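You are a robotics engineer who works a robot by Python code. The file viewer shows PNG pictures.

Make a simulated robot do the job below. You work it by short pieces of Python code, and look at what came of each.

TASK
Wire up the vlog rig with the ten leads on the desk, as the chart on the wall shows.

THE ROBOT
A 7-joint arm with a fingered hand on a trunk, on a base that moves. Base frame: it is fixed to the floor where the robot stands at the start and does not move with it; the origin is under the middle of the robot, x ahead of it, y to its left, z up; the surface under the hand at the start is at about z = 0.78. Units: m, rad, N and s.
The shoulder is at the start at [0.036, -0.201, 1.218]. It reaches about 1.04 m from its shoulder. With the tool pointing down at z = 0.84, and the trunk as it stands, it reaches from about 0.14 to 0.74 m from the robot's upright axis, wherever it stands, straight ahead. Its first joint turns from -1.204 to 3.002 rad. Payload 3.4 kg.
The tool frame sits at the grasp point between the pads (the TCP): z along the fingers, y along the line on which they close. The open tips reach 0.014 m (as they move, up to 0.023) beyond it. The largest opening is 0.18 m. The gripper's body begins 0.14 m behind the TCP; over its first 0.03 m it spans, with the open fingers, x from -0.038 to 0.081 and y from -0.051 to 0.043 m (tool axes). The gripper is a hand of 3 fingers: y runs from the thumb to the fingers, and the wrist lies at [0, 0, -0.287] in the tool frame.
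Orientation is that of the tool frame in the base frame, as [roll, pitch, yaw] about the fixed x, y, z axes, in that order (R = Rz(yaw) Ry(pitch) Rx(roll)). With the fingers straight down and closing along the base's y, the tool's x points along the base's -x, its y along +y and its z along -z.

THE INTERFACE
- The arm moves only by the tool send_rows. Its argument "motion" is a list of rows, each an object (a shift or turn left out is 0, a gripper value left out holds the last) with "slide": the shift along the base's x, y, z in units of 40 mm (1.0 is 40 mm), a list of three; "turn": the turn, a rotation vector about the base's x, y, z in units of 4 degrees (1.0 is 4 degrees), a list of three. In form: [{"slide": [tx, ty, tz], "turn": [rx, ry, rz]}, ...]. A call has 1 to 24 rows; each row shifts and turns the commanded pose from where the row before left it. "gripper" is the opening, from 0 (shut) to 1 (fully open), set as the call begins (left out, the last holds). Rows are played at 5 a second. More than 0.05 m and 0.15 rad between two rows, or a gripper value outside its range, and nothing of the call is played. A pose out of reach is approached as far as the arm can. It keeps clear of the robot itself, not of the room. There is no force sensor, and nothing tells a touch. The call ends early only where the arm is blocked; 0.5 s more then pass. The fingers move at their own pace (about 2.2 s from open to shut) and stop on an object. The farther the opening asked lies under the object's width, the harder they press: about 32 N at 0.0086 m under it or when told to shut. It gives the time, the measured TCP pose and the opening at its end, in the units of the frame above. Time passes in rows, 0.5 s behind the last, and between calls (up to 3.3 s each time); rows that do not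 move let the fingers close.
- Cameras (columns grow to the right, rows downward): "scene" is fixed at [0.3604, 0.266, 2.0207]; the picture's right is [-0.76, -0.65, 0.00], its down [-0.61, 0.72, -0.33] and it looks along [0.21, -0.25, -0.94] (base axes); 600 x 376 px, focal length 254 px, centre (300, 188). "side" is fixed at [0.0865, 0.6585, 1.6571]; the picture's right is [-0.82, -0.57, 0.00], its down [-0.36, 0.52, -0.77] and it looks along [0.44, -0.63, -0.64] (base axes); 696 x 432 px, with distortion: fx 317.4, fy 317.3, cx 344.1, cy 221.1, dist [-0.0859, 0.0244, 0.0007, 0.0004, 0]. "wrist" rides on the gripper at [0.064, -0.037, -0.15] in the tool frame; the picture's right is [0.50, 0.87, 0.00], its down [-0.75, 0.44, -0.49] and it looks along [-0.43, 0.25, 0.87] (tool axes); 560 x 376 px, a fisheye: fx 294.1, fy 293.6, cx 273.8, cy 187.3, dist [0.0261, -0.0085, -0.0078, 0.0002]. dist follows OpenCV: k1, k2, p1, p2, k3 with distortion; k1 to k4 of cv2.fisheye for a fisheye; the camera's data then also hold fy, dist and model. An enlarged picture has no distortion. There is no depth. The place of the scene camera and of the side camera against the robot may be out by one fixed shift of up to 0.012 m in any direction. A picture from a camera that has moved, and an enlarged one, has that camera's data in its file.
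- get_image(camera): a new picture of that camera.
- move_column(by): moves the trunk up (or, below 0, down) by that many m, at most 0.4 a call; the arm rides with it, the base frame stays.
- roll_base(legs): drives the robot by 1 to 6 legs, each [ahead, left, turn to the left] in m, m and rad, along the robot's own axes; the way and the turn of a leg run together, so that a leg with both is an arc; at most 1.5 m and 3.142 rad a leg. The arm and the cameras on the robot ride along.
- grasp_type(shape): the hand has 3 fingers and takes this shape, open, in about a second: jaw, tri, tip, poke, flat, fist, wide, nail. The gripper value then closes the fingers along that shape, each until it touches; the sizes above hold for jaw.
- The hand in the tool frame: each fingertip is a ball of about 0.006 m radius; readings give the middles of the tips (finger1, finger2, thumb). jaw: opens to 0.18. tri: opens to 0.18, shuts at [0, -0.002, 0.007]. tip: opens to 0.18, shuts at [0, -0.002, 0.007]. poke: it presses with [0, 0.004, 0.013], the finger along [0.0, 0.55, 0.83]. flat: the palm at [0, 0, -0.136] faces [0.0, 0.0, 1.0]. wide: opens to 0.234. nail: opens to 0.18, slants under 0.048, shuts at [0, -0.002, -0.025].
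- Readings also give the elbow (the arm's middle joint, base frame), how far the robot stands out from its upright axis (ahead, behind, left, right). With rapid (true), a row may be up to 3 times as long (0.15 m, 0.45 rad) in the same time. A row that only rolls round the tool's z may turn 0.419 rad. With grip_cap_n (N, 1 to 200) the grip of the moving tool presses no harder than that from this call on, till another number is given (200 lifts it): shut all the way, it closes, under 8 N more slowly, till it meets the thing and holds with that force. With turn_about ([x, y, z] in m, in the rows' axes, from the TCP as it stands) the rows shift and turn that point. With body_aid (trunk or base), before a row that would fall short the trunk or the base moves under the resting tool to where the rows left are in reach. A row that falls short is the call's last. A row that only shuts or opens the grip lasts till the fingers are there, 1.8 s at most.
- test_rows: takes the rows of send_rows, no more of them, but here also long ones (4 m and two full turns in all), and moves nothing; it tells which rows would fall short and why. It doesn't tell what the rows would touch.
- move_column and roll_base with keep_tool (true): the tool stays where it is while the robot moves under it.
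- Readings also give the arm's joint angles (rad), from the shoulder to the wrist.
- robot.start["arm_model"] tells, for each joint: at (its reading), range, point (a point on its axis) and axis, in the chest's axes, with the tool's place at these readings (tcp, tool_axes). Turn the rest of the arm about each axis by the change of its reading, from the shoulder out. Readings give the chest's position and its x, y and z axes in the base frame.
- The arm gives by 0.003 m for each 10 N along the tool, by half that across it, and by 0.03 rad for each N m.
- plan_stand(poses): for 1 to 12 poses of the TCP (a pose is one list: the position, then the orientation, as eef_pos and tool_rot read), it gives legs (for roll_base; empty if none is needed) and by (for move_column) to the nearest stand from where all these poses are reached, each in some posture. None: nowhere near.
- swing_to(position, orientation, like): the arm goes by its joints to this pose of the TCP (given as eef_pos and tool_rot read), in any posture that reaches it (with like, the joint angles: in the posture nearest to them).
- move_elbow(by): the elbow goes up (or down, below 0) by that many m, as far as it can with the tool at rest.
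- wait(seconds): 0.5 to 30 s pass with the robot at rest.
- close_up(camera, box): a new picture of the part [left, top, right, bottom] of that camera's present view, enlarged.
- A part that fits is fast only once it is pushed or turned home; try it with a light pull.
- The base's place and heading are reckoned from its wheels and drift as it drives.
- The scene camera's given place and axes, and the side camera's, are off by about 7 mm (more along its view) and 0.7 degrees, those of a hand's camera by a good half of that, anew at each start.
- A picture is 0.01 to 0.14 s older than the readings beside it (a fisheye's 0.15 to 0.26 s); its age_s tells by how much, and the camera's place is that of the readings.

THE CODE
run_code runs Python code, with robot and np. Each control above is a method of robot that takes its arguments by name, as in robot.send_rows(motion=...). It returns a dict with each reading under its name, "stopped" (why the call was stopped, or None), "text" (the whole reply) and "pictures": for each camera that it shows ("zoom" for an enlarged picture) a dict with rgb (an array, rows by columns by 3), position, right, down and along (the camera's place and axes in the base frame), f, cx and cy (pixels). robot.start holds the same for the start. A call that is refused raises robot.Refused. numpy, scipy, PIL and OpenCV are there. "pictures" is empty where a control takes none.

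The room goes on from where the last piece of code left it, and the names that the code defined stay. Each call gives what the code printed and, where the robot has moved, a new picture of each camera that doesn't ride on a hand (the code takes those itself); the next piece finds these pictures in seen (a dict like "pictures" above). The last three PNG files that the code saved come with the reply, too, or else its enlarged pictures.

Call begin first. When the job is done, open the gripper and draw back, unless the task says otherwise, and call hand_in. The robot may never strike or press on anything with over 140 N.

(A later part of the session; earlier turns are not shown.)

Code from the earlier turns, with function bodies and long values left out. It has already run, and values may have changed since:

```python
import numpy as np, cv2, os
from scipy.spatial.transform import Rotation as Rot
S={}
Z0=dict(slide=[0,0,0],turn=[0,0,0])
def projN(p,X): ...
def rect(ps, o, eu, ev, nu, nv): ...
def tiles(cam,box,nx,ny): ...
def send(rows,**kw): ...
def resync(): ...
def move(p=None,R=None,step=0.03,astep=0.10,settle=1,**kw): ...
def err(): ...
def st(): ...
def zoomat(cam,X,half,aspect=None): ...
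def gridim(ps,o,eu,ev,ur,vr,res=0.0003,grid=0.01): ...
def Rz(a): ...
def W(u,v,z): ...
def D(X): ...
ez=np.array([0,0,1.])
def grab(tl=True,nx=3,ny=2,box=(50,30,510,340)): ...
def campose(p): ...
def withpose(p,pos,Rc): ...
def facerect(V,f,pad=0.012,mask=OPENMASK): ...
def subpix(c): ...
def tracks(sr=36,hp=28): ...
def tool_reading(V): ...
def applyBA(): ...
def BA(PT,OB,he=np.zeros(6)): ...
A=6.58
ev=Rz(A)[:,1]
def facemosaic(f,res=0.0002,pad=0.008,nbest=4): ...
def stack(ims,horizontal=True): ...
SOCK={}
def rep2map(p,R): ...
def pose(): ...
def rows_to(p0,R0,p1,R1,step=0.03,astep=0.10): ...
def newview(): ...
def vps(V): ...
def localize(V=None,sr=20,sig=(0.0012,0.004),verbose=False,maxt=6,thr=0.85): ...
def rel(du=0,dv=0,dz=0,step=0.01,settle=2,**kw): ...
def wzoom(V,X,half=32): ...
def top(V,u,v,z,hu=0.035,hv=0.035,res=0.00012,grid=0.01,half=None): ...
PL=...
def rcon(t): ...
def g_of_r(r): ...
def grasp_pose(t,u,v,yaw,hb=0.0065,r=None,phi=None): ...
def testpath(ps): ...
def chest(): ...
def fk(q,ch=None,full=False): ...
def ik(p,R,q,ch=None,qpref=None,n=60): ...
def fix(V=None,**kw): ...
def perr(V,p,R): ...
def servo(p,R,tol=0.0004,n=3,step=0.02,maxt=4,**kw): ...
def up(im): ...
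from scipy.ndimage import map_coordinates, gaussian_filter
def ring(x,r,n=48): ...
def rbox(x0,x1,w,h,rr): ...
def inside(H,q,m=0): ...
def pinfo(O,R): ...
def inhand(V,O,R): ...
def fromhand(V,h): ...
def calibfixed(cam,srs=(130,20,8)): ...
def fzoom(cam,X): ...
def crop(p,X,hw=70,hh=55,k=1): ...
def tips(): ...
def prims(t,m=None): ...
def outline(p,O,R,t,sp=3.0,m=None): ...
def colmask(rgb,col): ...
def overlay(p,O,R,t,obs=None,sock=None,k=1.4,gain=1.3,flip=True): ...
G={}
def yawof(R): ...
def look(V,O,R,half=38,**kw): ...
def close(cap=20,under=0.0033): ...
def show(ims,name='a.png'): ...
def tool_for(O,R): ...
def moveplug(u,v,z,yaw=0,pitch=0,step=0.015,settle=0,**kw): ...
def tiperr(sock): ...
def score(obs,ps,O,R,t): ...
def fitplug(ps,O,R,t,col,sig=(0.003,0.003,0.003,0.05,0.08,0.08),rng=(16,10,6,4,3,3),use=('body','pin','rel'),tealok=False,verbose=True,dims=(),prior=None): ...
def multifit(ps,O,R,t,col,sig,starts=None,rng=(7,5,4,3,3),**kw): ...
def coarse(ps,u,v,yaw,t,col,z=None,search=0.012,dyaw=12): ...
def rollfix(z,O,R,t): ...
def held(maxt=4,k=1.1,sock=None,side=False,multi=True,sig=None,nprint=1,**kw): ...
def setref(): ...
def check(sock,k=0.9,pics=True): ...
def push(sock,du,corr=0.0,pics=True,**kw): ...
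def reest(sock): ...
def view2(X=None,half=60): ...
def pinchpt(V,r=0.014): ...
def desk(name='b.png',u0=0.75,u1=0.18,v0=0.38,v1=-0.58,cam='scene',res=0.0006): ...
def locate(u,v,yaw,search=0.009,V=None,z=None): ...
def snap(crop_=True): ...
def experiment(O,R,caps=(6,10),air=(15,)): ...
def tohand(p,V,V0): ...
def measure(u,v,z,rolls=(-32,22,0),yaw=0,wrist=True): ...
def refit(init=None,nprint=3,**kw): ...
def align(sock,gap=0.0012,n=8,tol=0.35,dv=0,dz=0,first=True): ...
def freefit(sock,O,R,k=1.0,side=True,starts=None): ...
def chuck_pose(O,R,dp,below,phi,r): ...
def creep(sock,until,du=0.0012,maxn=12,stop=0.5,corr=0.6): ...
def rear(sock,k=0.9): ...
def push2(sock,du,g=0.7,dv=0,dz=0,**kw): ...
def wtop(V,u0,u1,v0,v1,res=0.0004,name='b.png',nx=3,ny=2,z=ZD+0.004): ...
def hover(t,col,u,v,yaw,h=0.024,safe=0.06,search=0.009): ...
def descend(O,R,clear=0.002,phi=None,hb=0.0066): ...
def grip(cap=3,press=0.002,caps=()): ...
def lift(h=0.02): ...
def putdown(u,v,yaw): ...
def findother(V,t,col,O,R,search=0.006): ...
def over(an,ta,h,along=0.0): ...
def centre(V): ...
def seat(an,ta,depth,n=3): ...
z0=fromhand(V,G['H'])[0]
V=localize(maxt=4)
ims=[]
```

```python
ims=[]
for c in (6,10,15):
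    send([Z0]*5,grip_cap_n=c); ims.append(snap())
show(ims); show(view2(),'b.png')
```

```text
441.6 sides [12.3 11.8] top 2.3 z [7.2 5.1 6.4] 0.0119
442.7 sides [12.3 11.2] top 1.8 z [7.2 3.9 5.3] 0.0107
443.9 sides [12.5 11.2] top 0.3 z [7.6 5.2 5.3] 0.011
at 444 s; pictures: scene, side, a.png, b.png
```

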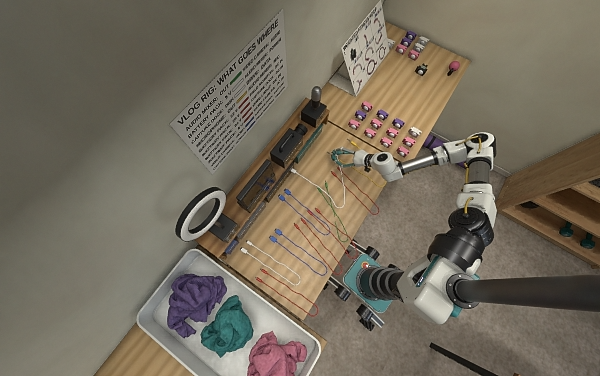

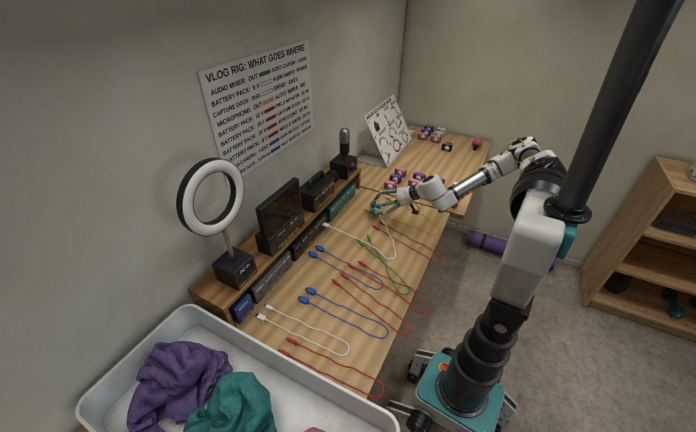

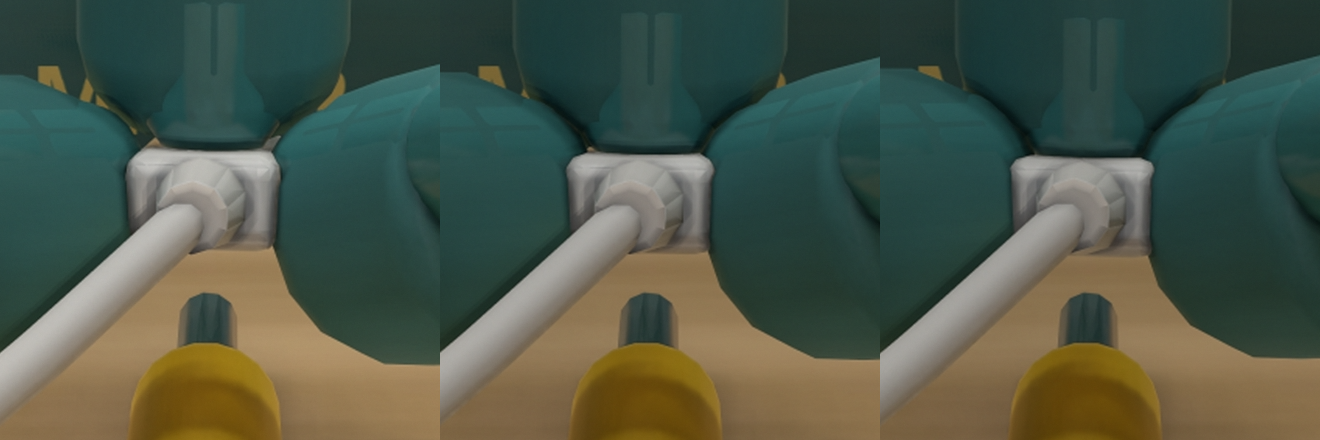

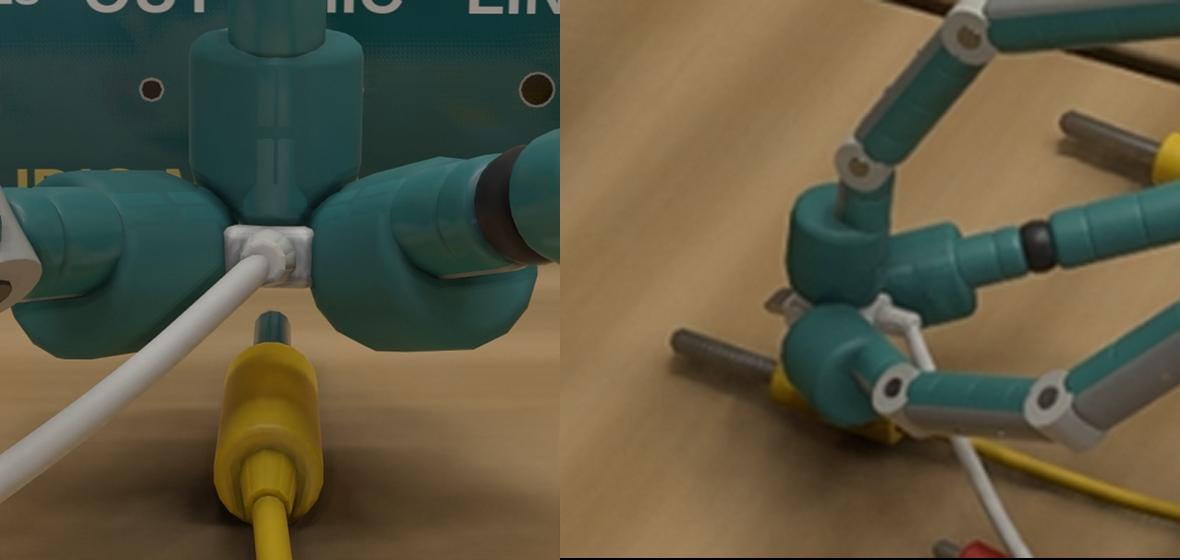

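```python
V=fix(maxt=4); O,R=fromhand(V,G['H']); print(pinfo(O,R))
# guess: pitched 10 deg nose-down about the pinch point, and 1.5 mm higher
Pp=O-R[:,0]*PL['usbc']['dp']+ez*0.002
R=Rz(A+yawof(R))@Rot.from_euler('y',10,degrees=True).as_matrix(); O=Pp+R[:,0]*PL['usbc']['dp']
G['H']=inhand(V,O,R)
im=held(side=True,nprint=3); show(im)
def balls():
    ft=np.array(S['fingertips']); Oh,Rh=G['H']
    print('balls in plug frame',((ft-Oh)@Rh*1000).round(1).tolist())
balls()
```

```text
O [ 582.8 -392.4  812.3] yaw -2.2 pitch(up) -0.1 roll 0.3
443.9 sc 90 O [ 581.9 -392.3  810.1] yaw -4.4 pitch(up) -11.0 roll 0.6 [12.5  0.4 11.2] n 76
443.9 sc 80 O [ 581.6 -391.6  810.8] yaw -1.9 pitch(up) -11.4 roll 1.2 [12.5  0.4 11.2] n 76
443.9 sc 73 O [ 582.2 -392.8  809.9] yaw -3.8 pitch(up) -13.4 roll 0.9 [12.5  0.4 11.2] n 76
balls in plug frame [[-16.2, 11.4, 1.8], [-15.4, 0.3, 7.9], [-17.8, -9.5, 2.4]]
at 444 s; pictures: a.png
```

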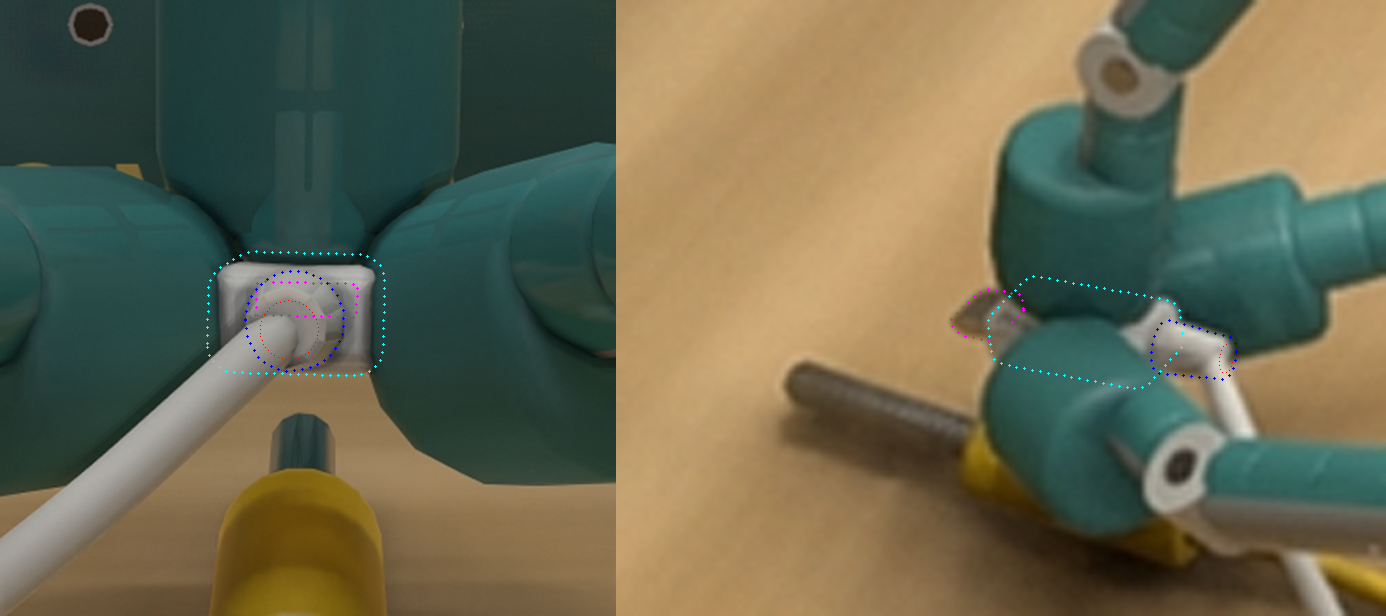

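```python
sk='mixer.POWER'; print(SOCK[sk])
rel(dz=0.03,step=0.01,settle=0)
im=measure(0.625,SOCK[sk][1],0.85); show(im); balls()
```

```text
[ 0.7041 -0.2761  0.8166]
n [107, 107, 126]
 fit 0body:1/1 0rel:12/16 1body:7/7 1pin:14/14 2body:0/1 2pin:20/20 3body:5/6 3pin:22/22 sd [0.17 0.21 0.16 0.11 0.47 0.52]
sc 255 O [ 625.  -276.7  850.1] yaw -0.9 pitch(up) -2.7 roll -4.5
sc 252 O [ 625.  -276.7  850.1] yaw -0.8 pitch(up) -2.2 roll -4.0
sc 249 O [ 625.  -276.7  850.1] yaw -0.9 pitch(up) -2.2 roll -4.1
[11.4  2.7 11.3]
balls in plug frame [[-17.6, 9.2, 2.0], [-17.1, -2.5, 6.4], [-16.4, -9.9, 1.5]]
at 455 s; pictures: scene, side, a.png
```

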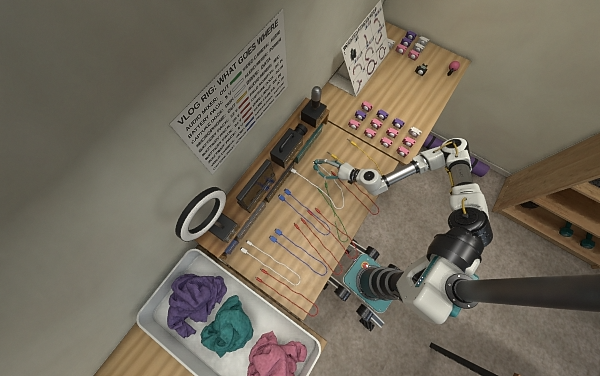

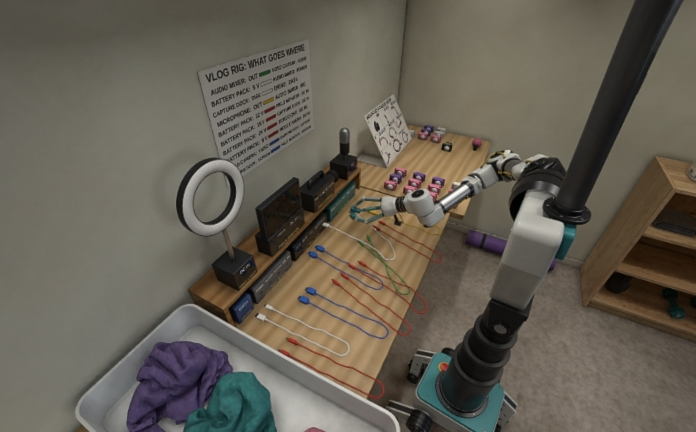

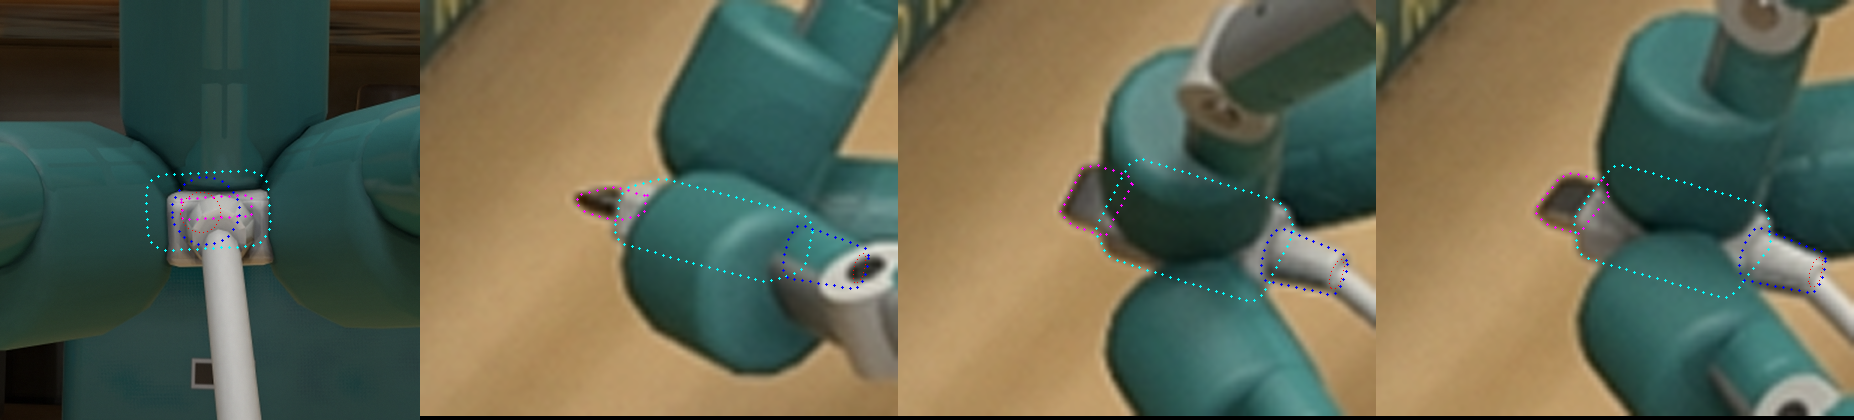

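```python
def level(R):
    a=R[:,0]; y=np.cross(ez,a); y/=np.linalg.norm(y); return np.stack([a,y,np.cross(a,y)],1)
def frame_from(T,B,t,roll=0):
    a=(T-B)/np.linalg.norm(T-B); y=np.cross(ez,a); y/=np.linalg.norm(y); R=np.stack([a,y,np.cross(a,y)],1)@Rot.from_rotvec([np.radians(roll),0,0]).as_matrix()
    return T-a*PL[t]['lp'],R
def refit2(roll=0,span=(-0.0016,-0.0008,0,0.0008,0.0016),nprint=3,sroll=0.002):
    t=G['t']; V0=G['V']; O,R=fromhand(V0,G['H']); ps=G['mv']; m=PL[t]; T=O+R[:,0]*m['lp']; B=O-R[:,0]*m['L']; res=[]
    sig=(0.002,0.002,0.002,sroll,0.08,0.08)
    for a in span:
        for b in span:
            O_,R_=frame_from(T,B+ev*a+ez*b,t,roll)
            try: O1,R1,obs=fitplug(ps,O_,R_,t,G['col'],sig=sig,rng=(6,4,3),verbose=False)
            except Exception: continue
            res.append((score(obs,ps,O1,R1,t),O1,R1))
    res.sort(key=lambda a:-a[0]); _,O,R=res[0]
    O,R,_=fitplug(ps,O,R,t,G['col'],sig=sig,rng=(4,3,3))
    for sc,o,r in [(res[0][0],O,R)]+res[1:nprint]: print('sc %d'%sc,pinfo(o,r))
    G['H']=inhand(V0,O,R); G['O'],G['R']=O,R; setref(); balls()
    return stack([overlay(ps[0],O,R,t,k=0.75,gain=1.0 if G['col']=='white' else 1.4)]+[overlay(p,O,R,t,k=5.2,flip=False) for p in ps[1:]])
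import time; t0=time.time()
show(refit2()); print(time.time()-t0)
show(cv2.resize(up(G['mv'][0]['rgb'])[180:420,160:400],None,fx=4,fy=4,interpolation=cv2.INTER_CUBIC),'b.png')
```

```text
fit 0rel:13/20 1body:8/8 1pin:17/17 2pin:21/21 3body:4/5 3pin:17/17 sd [0.17 0.2  0.15 0.11 0.4  0.51]
sc 258 O [ 625.2 -276.9  849.9] yaw 0.4 pitch(up) -1.3 roll -0.0
sc 258 O [ 625.2 -277.   849.9] yaw 2.4 pitch(up) -2.6 roll 0.0
sc 256 O [ 625.2 -277.   849.9] yaw 2.1 pitch(up) -1.6 roll -0.0
balls in plug frame [[-17.5, 10.0, 2.0], [-17.1, -1.4, 7.3], [-16.7, -9.2, 2.9]]
3.4698941707611084
at 455 s; pictures: a.png, b.png
```

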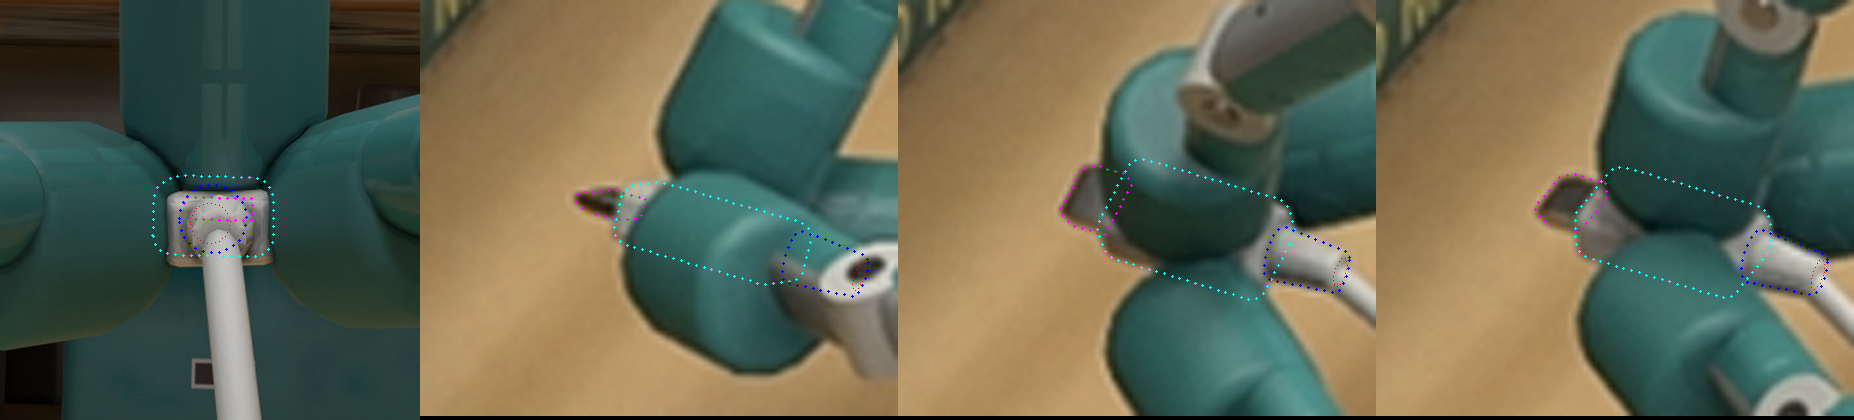

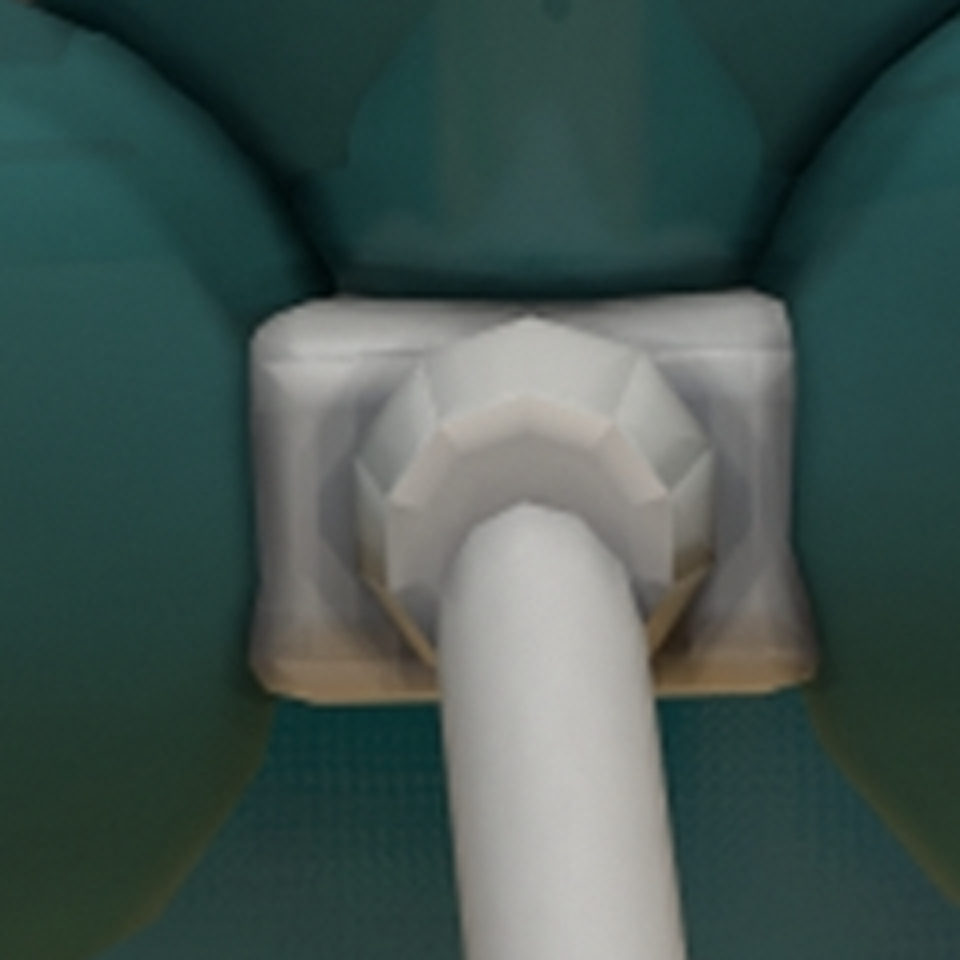

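```python
from scipy.optimize import minimize
def relgeo(t,m=None):
    m=m or PL[t]; an=np.radians(90+36*np.arange(10)); c,s=np.cos(an),np.sin(an)
    F=np.stack([np.zeros(10),m['r0']*c,m['r0']*s],1); B=np.stack([np.full(10,-m['lr']),m['r1']*c,m['r1']*s],1)
    return F,B
def gradims(z,sg=1.0):
    if z.get('_gs')!=sg:
        im=np.log(z['rgb'].astype(float)+12)
        z['_gx']=gaussian_filter(im,(sg,sg,0),order=(0,1,0)).astype(np.float32); z['_gy']=gaussian_filter(im,(sg,sg,0),order=(1,0,0)).astype(np.float32); z['_gs']=sg
    return z['_gx'],z['_gy']
def relpts(z,Bc,R,t,m=None,ns=9):
    # Bc: centre of the body's rear face. returns sample points, normals, weights, kind
    F,B=relgeo(t,m); Fw=Bc+F@R.T; Bw=Bc+B@R.T; qF=projN(z,Fw); qB=projN(z,Bw); f=np.linspace(0.12,0.88,ns)[None,:,None]; nx=np.roll(np.arange(10),-1)
    nrm=np.cross(Fw[nx]-Fw,Bw-Fw); mid=(Fw+Fw[nx])/2; nrm*=np.sign(((mid-Bc)*nrm).sum(1))[:,None]; nrm/=np.linalg.norm(nrm,axis=1)[:,None]
    vd=z['position']-mid; vd/=np.linalg.norm(vd,axis=1)[:,None]; vis=(nrm*vd).sum(1)
    wF=np.clip(vis/0.02,0,1); wL=np.maximum(wF,np.roll(wF,1))*np.clip(np.linalg.norm(qF-qB,axis=1)/25,0,1)
    P_,N_,W_,K_=[],[],[],[]
    for k,(a,b,w) in enumerate(((qF,qF[nx],wF),(qB,qB[nx],np.ones(10)),(qF,qB,wL*0.8))):
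        d=b-a; n=np.stack([d[:,1],-d[:,0]],1)/np.maximum(np.linalg.norm(d,axis=1),1e-6)[:,None]
        P_.append((a[:,None]+f*d[:,None]).reshape(-1,2)); N_.append(np.repeat(n,ns,0)); W_.append(np.repeat(w,ns)); K_.append(np.full(10*ns,k))
    return map(np.concatenate,(P_,N_,W_,K_))
def edgeval(z,P_,N_,sg=1.0):
    gx,gy=gradims(z,sg); sh=P_.shape[:-1]; mp=P_.reshape(-1,P_.shape[-2],2).astype(np.float32)
    X=cv2.remap(gx,mp[...,0],mp[...,1],cv2.INTER_CUBIC); Y=cv2.remap(gy,mp[...,0],mp[...,1],cv2.INTER_CUBIC)
    gn=np.linalg.norm(X*N_[:,0,None]+Y*N_[:,1,None],axis=-1); gt=np.linalg.norm(X*N_[:,1,None]-Y*N_[:,0,None],axis=-1)
    v=np.maximum(gn-1.5*gt,0); return (v/(v+0.035)).reshape(sh)
def relscore(z,Bc,R,t,m=None,sg=1.0):
    P_,N_,W_,K_=relpts(z,Bc,R,t,m); return (edgeval(z,P_,N_,sg)*W_).sum()
def relfit(z,O,R,t,span=0.0025,rolls=None,maxang=9,m=None,dims=False,verbose=False,ntop=6):
    m=dict(m or PL[t]); L=m['L']; B0=O-R[:,0]*L; vd=B0-z['position']; dist=np.linalg.norm(vd); vd/=dist; ppm=z['f']/dist
    ex=z['right']-vd*(z['right']@vd); ex/=np.linalg.norm(ex); ey=np.cross(vd,ex)
    if rolls is None: rolls=(-6,-3,0,3,6) if m['kind']=='box' else range(-18,18,4)
    n=int(span*ppm/1.5); sx=np.arange(-n,n+1)*1.5; SX,SY=np.meshgrid(sx,sx); sh=np.stack([SX,SY],-1).reshape(-1,1,2); cands=[]
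    kk=int(m['lr']*np.radians(maxang)*ppm/1.5); ker=np.ones((2*kk+1,2*kk+1),np.uint8)
    for ro in rolls:
        R_=R@Rot.from_rotvec([np.radians(ro),0,0]).as_matrix(); P_,N_,W_,K_=relpts(z,B0,R_,t,m,ns=5); M=[]
        for k in (0,1):
            i=K_==k; M.append((edgeval(z,P_[i][None]+sh,N_[i],1.4)*np.maximum(W_[i],0.3)).sum(1).reshape(SX.shape).astype(np.float32))
        pk=lambda A_,nn:[tuple(a) for a in np.array(np.where(A_==cv2.dilate(A_,np.ones((5,5),np.uint8)))).T[np.argsort(-A_[A_==cv2.dilate(A_,np.ones((5,5),np.uint8))])[:nn]]]
        for a in pk(M[0],5):
            for b in pk(M[1],5):
                if max(abs(a[0]-b[0]),abs(a[1]-b[1]))<=kk: cands.append((M[0][a]+M[1][b],ro,np.array([sx[a[1]],sx[a[0]],sx[b[1]],sx[b[0]]])/ppm*1000))
    def build(x,m_):
        Bc=B0+(ex*x[0]+ey*x[1])/1000; Be=B0-R[:,0]*m['lr']+(ex*x[2]+ey*x[3])/1000*(1-m['lr']*(R[:,0]@vd)/dist)
        d=Bc-Be; dp=d-vd*(d@vd); a=dp+vd*np.sqrt(max(m['lr']**2-dp@dp,1e-9)); a/=np.linalg.norm(a)
        y=np.cross(R[:,2],a); y/=np.linalg.norm(y); return Bc,np.stack([a,y,np.cross(a,y)],1)@Rot.from_rotvec([np.radians(x[4]*10),0,0]).as_matrix()
    def mm(x):
        m_=dict(m)
        if len(x)>5: m_['r0']=m['r0']+x[5]/1000; m_['r1']=m['r1']+x[6]/1000
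        return m_
    f=lambda x,sg=1.0:-relscore(z,*build(x,m),t,mm(x),sg)
    cands.sort(key=lambda c:-c[0]); xs=[np.r_[c[2],c[1]/10] for c in cands[:60]]; xs.sort(key=lambda x:f(x,1.4)); res=[]
    for x in xs[:ntop]:
        if dims: x=np.r_[x,0,0]
        r=minimize(f,x,method='Nelder-Mead',options=dict(initial_simplex=np.vstack([x,x+np.eye(len(x))*0.1]),xatol=0.004,fatol=0.02,maxfev=350)); res.append((-r.fun,r.x))
    res.sort(key=lambda a:-a[0]); sc,x=res[0]; Bc,R1=build(x,m)
    if verbose:
        for s_,x_ in res: b,r=build(x_,m); print('  %.1f'%s_,pinfo(b+r[:,0]*L,r),x_[5:].round(2))
    return Bc+R1[:,0]*L,R1,sc
def relim(z,O,R,t,k=3,half=95,gain=None,sock=None,m=None):
    Bc=O-R[:,0]*PL[t]['L']; c=np.round(projN(z,Bc)[0]).astype(int); x0,y0=max(c[0]-half,0),max(c[1]-half,0); cr=z['rgb'][y0:y0+2*half,x0:x0+2*half]
    gain=gain or 225/np.percentile(cr.max(2),99); im=cv2.resize(np.clip(cr*gain,0,255).astype(np.uint8),None,fx=k,fy=k,interpolation=cv2.INTER_CUBIC)
    F,B=relgeo(t,m); f=lambda X:np.round((projN(z,X)-[x0,y0]+0.5)*k-0.5).astype(int)
    for q in f(Bc+F@R.T): cv2.circle(im,tuple(map(int,q)),2,(0,255,255),-1)
    for q in f(Bc+B@R.T): cv2.circle(im,tuple(map(int,q)),2,(255,0,255),-1)
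    return up(im)
t0=time.time(); z=G['mv'][0]
O1,R1,sc=relfit(z,G['O'],G['R'],'usbc',verbose=True); print(time.time()-t0)
O2,R2,sc=relfit(z,G['O'],G['R'],'usbc',verbose=True,dims=True,ntop=3)
print(D(G['O']+G['R'][:,0]*PL['usbc']['lp'])*1000, D(O1+R1[:,0]*PL['usbc']['lp'])*1000)
show([relim(z,O1,R1,'usbc',k=4)]+[overlay(p,O1,R1,'usbc',k=5.2,flip=False) for p in G['mv'][1:]])
```

```text
78.7 O [ 625.1 -277.5  851.3] yaw 1.1 pitch(up) 4.4 roll 2.0 []
  78.7 O [ 625.1 -277.5  851.4] yaw 1.1 pitch(up) 4.6 roll 4.9 []
  78.4 O [ 625.1 -277.5  851.4] yaw 1.2 pitch(up) 4.6 roll 3.6 []
  78.3 O [ 625.1 -277.3  851.1] yaw 1.5 pitch(up) 4.0 roll -3.7 []
  77.7 O [ 625.1 -277.2  851.1] yaw 1.7 pitch(up) 4.0 roll -6.2 []
  74.1 O [ 625.  -280.3  852.8] yaw -3.8 pitch(up) 7.0 roll -3.5 []
0.5120487213134766
  79.5 O [ 625.1 -277.4  851.1] yaw 1.3 pitch(up) 4.0 roll 3.2 [ 0.05 -0.  ]
  79.4 O [ 625.1 -277.5  851.2] yaw 1.1 pitch(up) 4.1 roll 4.2 [ 0.01 -0.02]
  79.0 O [ 625.1 -277.4  851.1] yaw 1.2 pitch(up) 4.0 roll 1.4 [0.02 0.02]
[ 631.8405 -276.8381  849.7007] [ 631.7178 -277.3659  851.8027]
at 455 s; pictures: a.png
```

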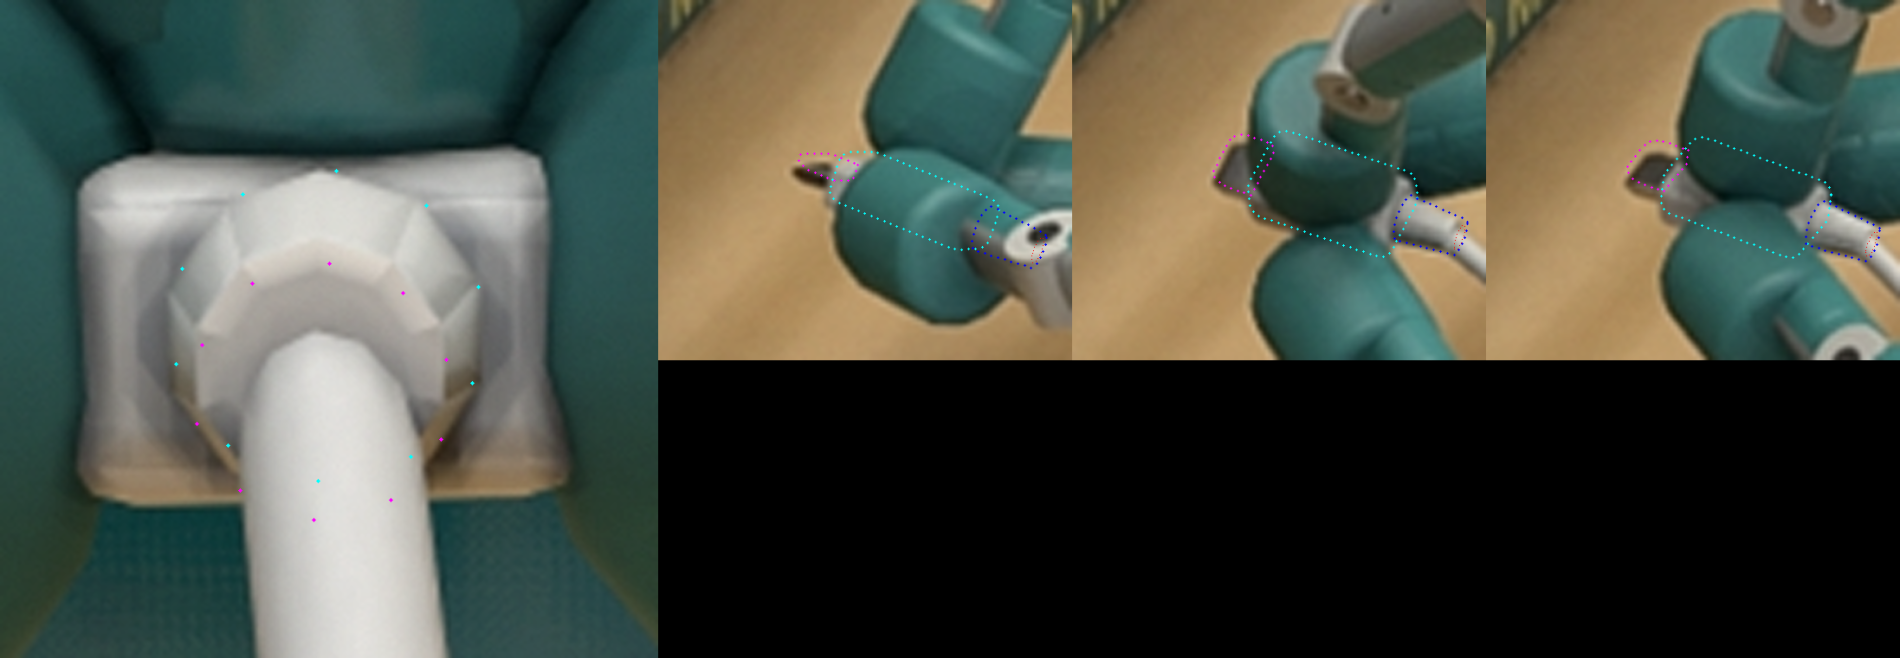

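```python
def from_rings(z,qF,qB,O,R,t,roll=0):
    m=PL[t]; B0=O-R[:,0]*m['L']; dist=np.linalg.norm(B0-z['position'])
    def rayN(q):
        d=z['along']+z['right']*(q[0]-z['cx'])/z['f']+z['down']*(q[1]-z['cy'])/z['f']; return d/np.linalg.norm(d)
    dF,dB=rayN(qF),rayN(qB); Bc=z['position']+dF*dist; c=dF@dB; s=dist*c-np.sqrt(m['lr']**2-dist**2*(1-c*c)); Be=z['position']+dB*s
    a=(Bc-Be)/m['lr']; return frame_from(Bc+a*(m['L']+m['lp']),Bc,t,roll)
print(z['rgb'].shape, z['f'])
Hh,Ww=z['rgb'].shape[:2]
def unb(q): # b.png coords -> zoom coords
    x=(q[0]+0.5)/4-0.5+160; y=(q[1]+0.5)/4-0.5+180; return np.array([Ww-1-x,Hh-1-y])
O1,R1=from_rings(z,unb((535.5,510)),unb((529.5,544)),G['O'],G['R'],'usbc',roll=-1)
print(pinfo(O1,R1),D(O1+R1[:,0]*PL['usbc']['lp'])*1000)
show([relim(z,O1,R1,'usbc',k=4)]+[overlay(p,O1,R1,'usbc',k=5.2,flip=False) for p in G['mv'][1:]])
g=up(z['rgb'])[230:390,205:380].astype(float); g=cv2.resize(g,None,fx=6,fy=6,interpolation=cv2.INTER_CUBIC); g=np.clip((g-gaussian_filter(g,(14,14,0)))*5+128,0,255).astype(np.uint8); show(g,'b.png')
```

```text
(560, 560, 3) 2089.0
O [ 625.1 -277.5  849. ] yaw 1.1 pitch(up) -0.6 roll -1.0 [ 631.779  -277.3733  848.885 ]
at 455 s; pictures: a.png, b.png
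```

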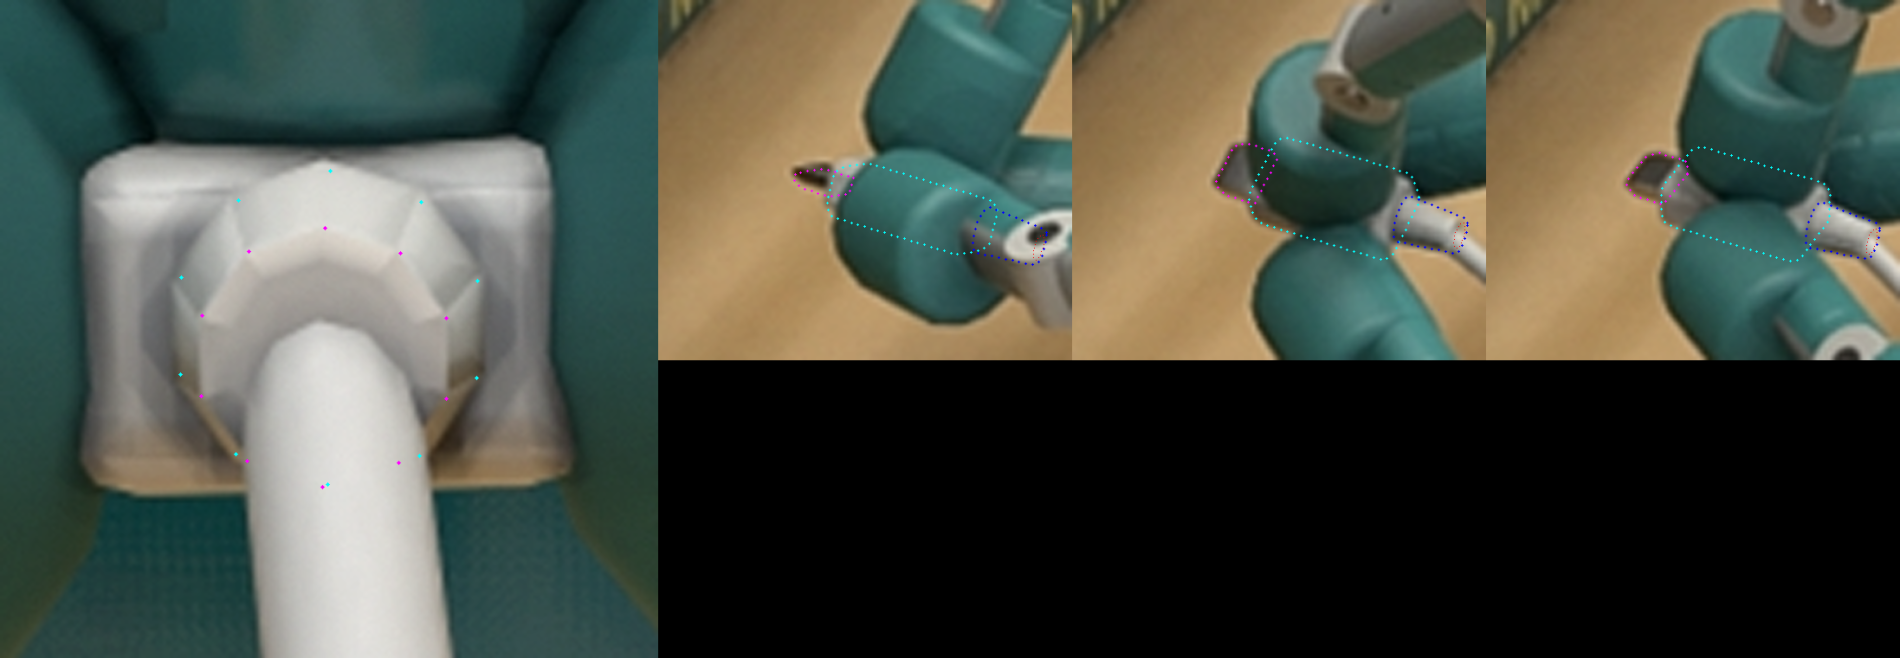

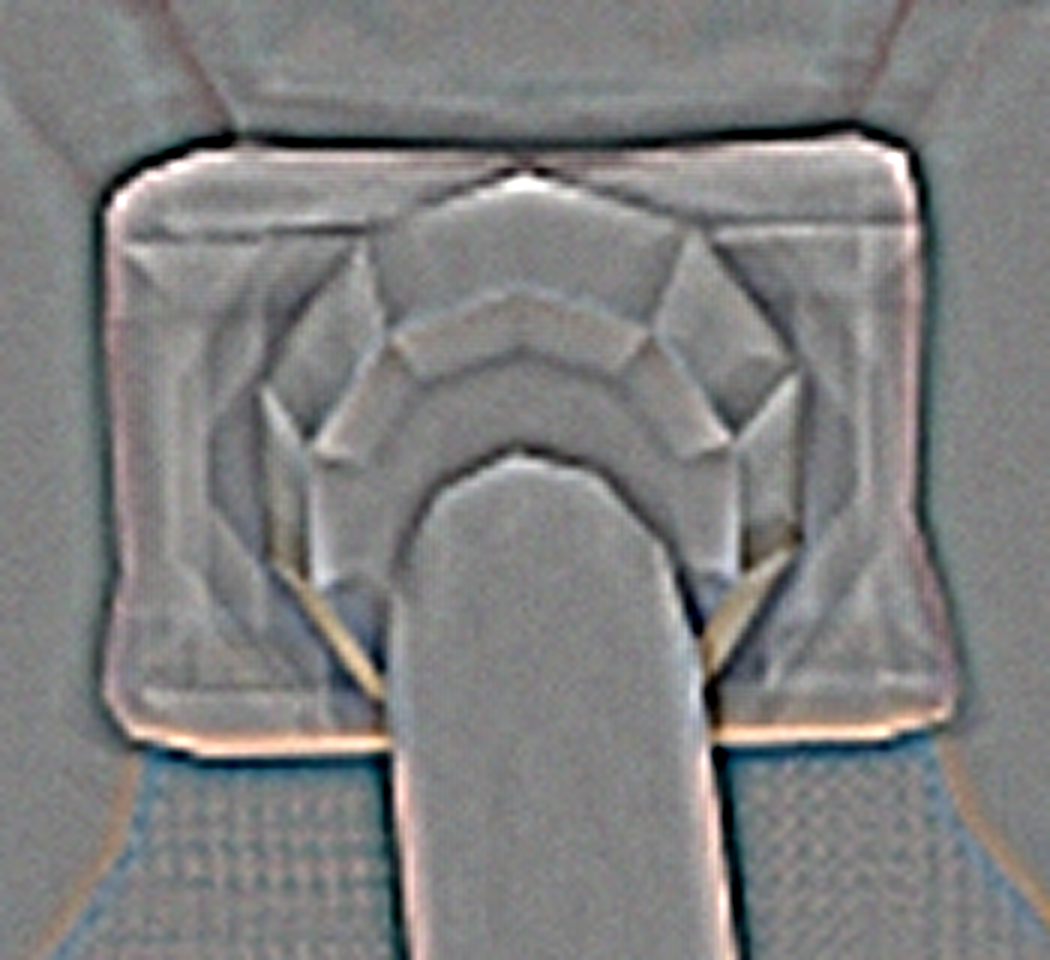

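```python
RELD=dict(r0=0.00372,r1=0.00278,lr=0.0093)
def relm(t): 
    m=dict(PL[t]); m.update(RELD); m.update(PL[t].get('rel',{})); return m
def reledges(z,Bc,R,m):
    F,B=relgeo(None,m); Fw=Bc+F@R.T; Bw=Bc+B@R.T; qF=projN(z,Fw); qB=projN(z,Bw); nx=np.roll(np.arange(10),-1)
    nrm=np.cross(Fw[nx]-Fw,Bw-Fw); mid=(Fw+Fw[nx])/2; nrm*=np.sign(((mid-Bc)*nrm).sum(1))[:,None]; nrm/=np.linalg.norm(nrm,axis=1)[:,None]
    vd=z['position']-mid; vd/=np.linalg.norm(vd,axis=1)[:,None]; vis=(nrm*vd).sum(1)
    wF=np.clip(vis/0.02,0,1); wL=np.maximum(wF,np.roll(wF,1))*np.clip(np.linalg.norm(qF-qB,axis=1)/16,0,1)
    a=np.vstack([qF,qB,qF]); b=np.vstack([qF[nx],qB[nx],qB]); d=b-a; n=np.stack([d[:,1],-d[:,0]],1)/np.maximum(np.linalg.norm(d,axis=1),1e-6)[:,None]
    return a,b,n,np.r_[wF,np.ones(10),wL]
FS=np.linspace(0.15,0.85,7)
def edgeg(z,a,b,n,sh,sg):
    # sh: (k,E,2) or (k,1,2) shifts -> (k,E) strength of the mean normal gradient, less its scatter
    gx,gy=gradims(z,sg); P_=a[None,:,None,:]+FS[None,None,:,None]*(b-a)[None,:,None,:]+sh[:,:,None,:]; k,E=P_.shape[:2]; mp=P_.reshape(k,-1,2).astype(np.float32)
    X=cv2.remap(gx,mp[...,0],mp[...,1],cv2.INTER_CUBIC).reshape(k,E,-1,3); Y=cv2.remap(gy,mp[...,0],mp[...,1],cv2.INTER_CUBIC).reshape(k,E,-1,3)
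    nx,ny=n[None,:,0,None,None],n[None,:,1,None,None]; gn=X*nx+Y*ny; gt=X*ny-Y*nx
    return np.maximum(np.linalg.norm(gn.mean(2),axis=-1)-1.0*np.linalg.norm(gt.mean(2),axis=-1)-0.3*np.linalg.norm(gn.std(2),axis=-1),0)
SS=np.arange(-4,4.01,0.5)
def edgefind(z,a,b,n,rg=2.5,sg=0.9):
    g=edgeg(z,a,b,n,SS[:,None,None]*n[None],sg); pk=np.zeros_like(g); pk[1:-1]=g[1:-1]*(g[1:-1]>=g[2:])*(g[1:-1]>g[:-2]); q=pk/(pk+0.005)*np.exp(-0.5*(SS[:,None]/rg)**2)
    j=np.clip(q.argmax(0),1,len(SS)-2); i=np.arange(len(a)); g0,g1,g2=g[j-1,i],g[j,i],g[j+1,i]
    return SS[j]+0.5*np.clip(0.5*(g0-g2)/np.minimum(g0-2*g1+g2,-1e-9),-1,1),(pk[j,i]/(pk[j,i]+0.005))
def relrefine(z,Bc,R,m,dims=False,rgs=(2.5,1.8,1.2,1.0)):
    vd=Bc-z['position']; vd/=np.linalg.norm(vd); ex=z['right']-vd*(z['right']@vd); ex/=np.linalg.norm(ex); ey=np.cross(vd,ex); x=np.zeros(7 if dims else 5)
    def cur(x):
        m_=m if not dims else dict(m,r0=m['r0']+x[5]/1000,r1=m['r1']+x[6]/1000)
        return Bc+(ex*x[0]+ey*x[1])/1000,R@Rot.from_rotvec(x[2:5]/10).as_matrix(),m_
    for rg in rgs:
        a,b,n,w=reledges(z,*cur(x)); off,q=edgefind(z,a,b,n,rg); mid=(a+b)/2; J=np.zeros((30,len(x)))
        for k in range(len(x)):
            x2=x.copy(); x2[k]+=1e-3; a2,b2,_,_=reledges(z,*cur(x2)); J[:,k]=(((a2+b2)/2-mid)*n).sum(1)/1e-3
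        dx=np.zeros(len(x))
        for it in range(4):
            r=off-J@dx; ww=w*q**2/(1+(r/(rg*0.5))**2); H=(J*ww[:,None]).T@J+np.eye(len(x))*1.0; dx=np.linalg.solve(H,(J*ww[:,None]).T@off)
        x=x+dx
    a,b,n,w=reledges(z,*cur(x)); off,q=edgefind(z,a,b,n,1.0)
    return (w*q*np.exp(-0.5*(off/0.6)**2)).sum(),*cur(x)
def relfit(z,O,R,t,span=0.0025,rolls=None,maxang=10,dims=False,verbose=0,ntop=24):
    m=relm(t); L=m['L']; B0=O-R[:,0]*L; vd=B0-z['position']; dist=np.linalg.norm(vd); vd/=dist; ppm=z['f']/dist
    ex=z['right']-vd*(z['right']@vd); ex/=np.linalg.norm(ex); ey=np.cross(vd,ex)
    if rolls is None: rolls=(-6,-2,2,6) if m['kind']=='box' else range(-18,18,4)
    n_=int(span*ppm/1.5); sx=np.arange(-n_,n_+1)*1.5; SX,SY=np.meshgrid(sx,sx); sh=np.stack([SX,SY],-1).reshape(-1,1,2); cands=[]; kk=m['lr']*np.radians(maxang)*ppm/1.5
    def build(x,ro):
        Bc=B0+(ex*x[0]+ey*x[1]); Be=B0-R[:,0]*m['lr']+(ex*x[2]+ey*x[3])*(1-m['lr']*(R[:,0]@vd)/dist)
        d=Bc-Be; dp=d-vd*(d@vd); a=dp+vd*np.sqrt(max(m['lr']**2-dp@dp,1e-9)); a/=np.linalg.norm(a)
        y=np.cross(R[:,2],a); y/=np.linalg.norm(y); return Bc,np.stack([a,y,np.cross(a,y)],1)@Rot.from_rotvec([np.radians(ro),0,0]).as_matrix()
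    def pk(A_,nn):
        mk=A_==cv2.dilate(A_,np.ones((3,3),np.uint8)); return [tuple(a) for a in np.array(np.where(mk)).T[np.argsort(-A_[mk])[:nn]]]
    for ro in rolls:
        a,b,n,w=reledges(z,B0,R@Rot.from_rotvec([np.radians(ro),0,0]).as_matrix(),m); g=edgeg(z,a[:20],b[:20],n[:20],sh,1.2); g=g/(g+0.006)*np.maximum(w[:20],0.3)
        M=[g[:,:10].sum(1).reshape(SX.shape).astype(np.float32),g[:,10:].sum(1).reshape(SX.shape).astype(np.float32)]
        for p in pk(M[0],6):
            for q in pk(M[1],8):
                if max(abs(p[0]-q[0]),abs(p[1]-q[1]))<=kk: cands.append((M[0][p]+M[1][q],ro,np.array([sx[p[1]],sx[p[0]],sx[q[1]],sx[q[0]]])/ppm))
    cands.sort(key=lambda c:-c[0]); c2=[]
    for _,ro,x in cands[:150]:
        Bc,R_=build(x,ro); a,b,n,w=reledges(z,Bc,R_,m); off,q=edgefind(z,a,b,n,1.5); c2.append(((w*q*np.exp(-0.5*(off/1.3)**2)).sum(),Bc,R_))
    c2.sort(key=lambda c:-c[0]); res=[relrefine(z,Bc,R_,m,dims) for _,Bc,R_ in c2[:ntop]]+[relrefine(z,B0,R,m,dims)]; res.sort(key=lambda a:-a[0]); out=[]
    for r in res:
        if all(np.linalg.norm(r[1]+r[2][:,0]*L-o[1]-o[2][:,0]*L)>0.0004 for o in out): out.append(r)
    for s_,b,r,m_ in out[:verbose]: print('  %.1f'%s_,pinfo(b+r[:,0]*L,r),(round(m_['r0']*1000,2),round(m_['r1']*1000,2)) if dims else '')
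    sc,Bc,R1,_=out[0]; return Bc+R1[:,0]*L,R1,(round(sc,1),round(out[1][0],1) if len(out)>1 else 0)
_relim=relim
def relim(z,O,R,t,k=3,half=95,gain=None): return _relim(z,O,R,t,k,half,gain,m=relm(t))
t0=time.time()
O1,R1,sc=relfit(z,G['O'],G['R'],'usbc',verbose=4); print(time.time()-t0,sc)
O2,R2,sc=relfit(z,G['O'],G['R'],'usbc',verbose=2,dims=True)
print(D(G['O']+G['R'][:,0]*PL['usbc']['lp'])*1000, D(O1+R1[:,0]*PL['usbc']['lp'])*1000)
show([relim(z,O1,R1,'usbc',k=4)]+[overlay(p,O1,R1,'usbc',k=5.2,flip=False) for p in G['mv'][1:]])
```

```text
11.9 O [ 625.  -279.8  853. ] yaw -2.8 pitch(up) 7.4 roll -1.9 
  11.8 O [ 625.1 -277.4  849.5] yaw 1.3 pitch(up) 0.4 roll -3.8 
  11.0 O [ 625.1 -277.3  850.9] yaw 1.6 pitch(up) 3.9 roll -5.3 
  10.7 O [ 624.7 -281.9  853.6] yaw -7.9 pitch(up) 8.8 roll 1.2 
0.6344037055969238 (np.float64(11.9), np.float64(11.8))
  12.1 O [ 625.1 -277.2  851.3] yaw 1.7 pitch(up) 4.6 roll -4.0 (np.float64(3.65), np.float64(2.81))
  11.7 O [ 625.1 -277.1  850.2] yaw 1.9 pitch(up) 2.1 roll -4.3 (np.float64(3.66), np.float64(2.98))
[ 631.8405 -276.8381  849.7007] [ 631.575  -280.0944  853.8368]
at 455 s; pictures: a.png
```

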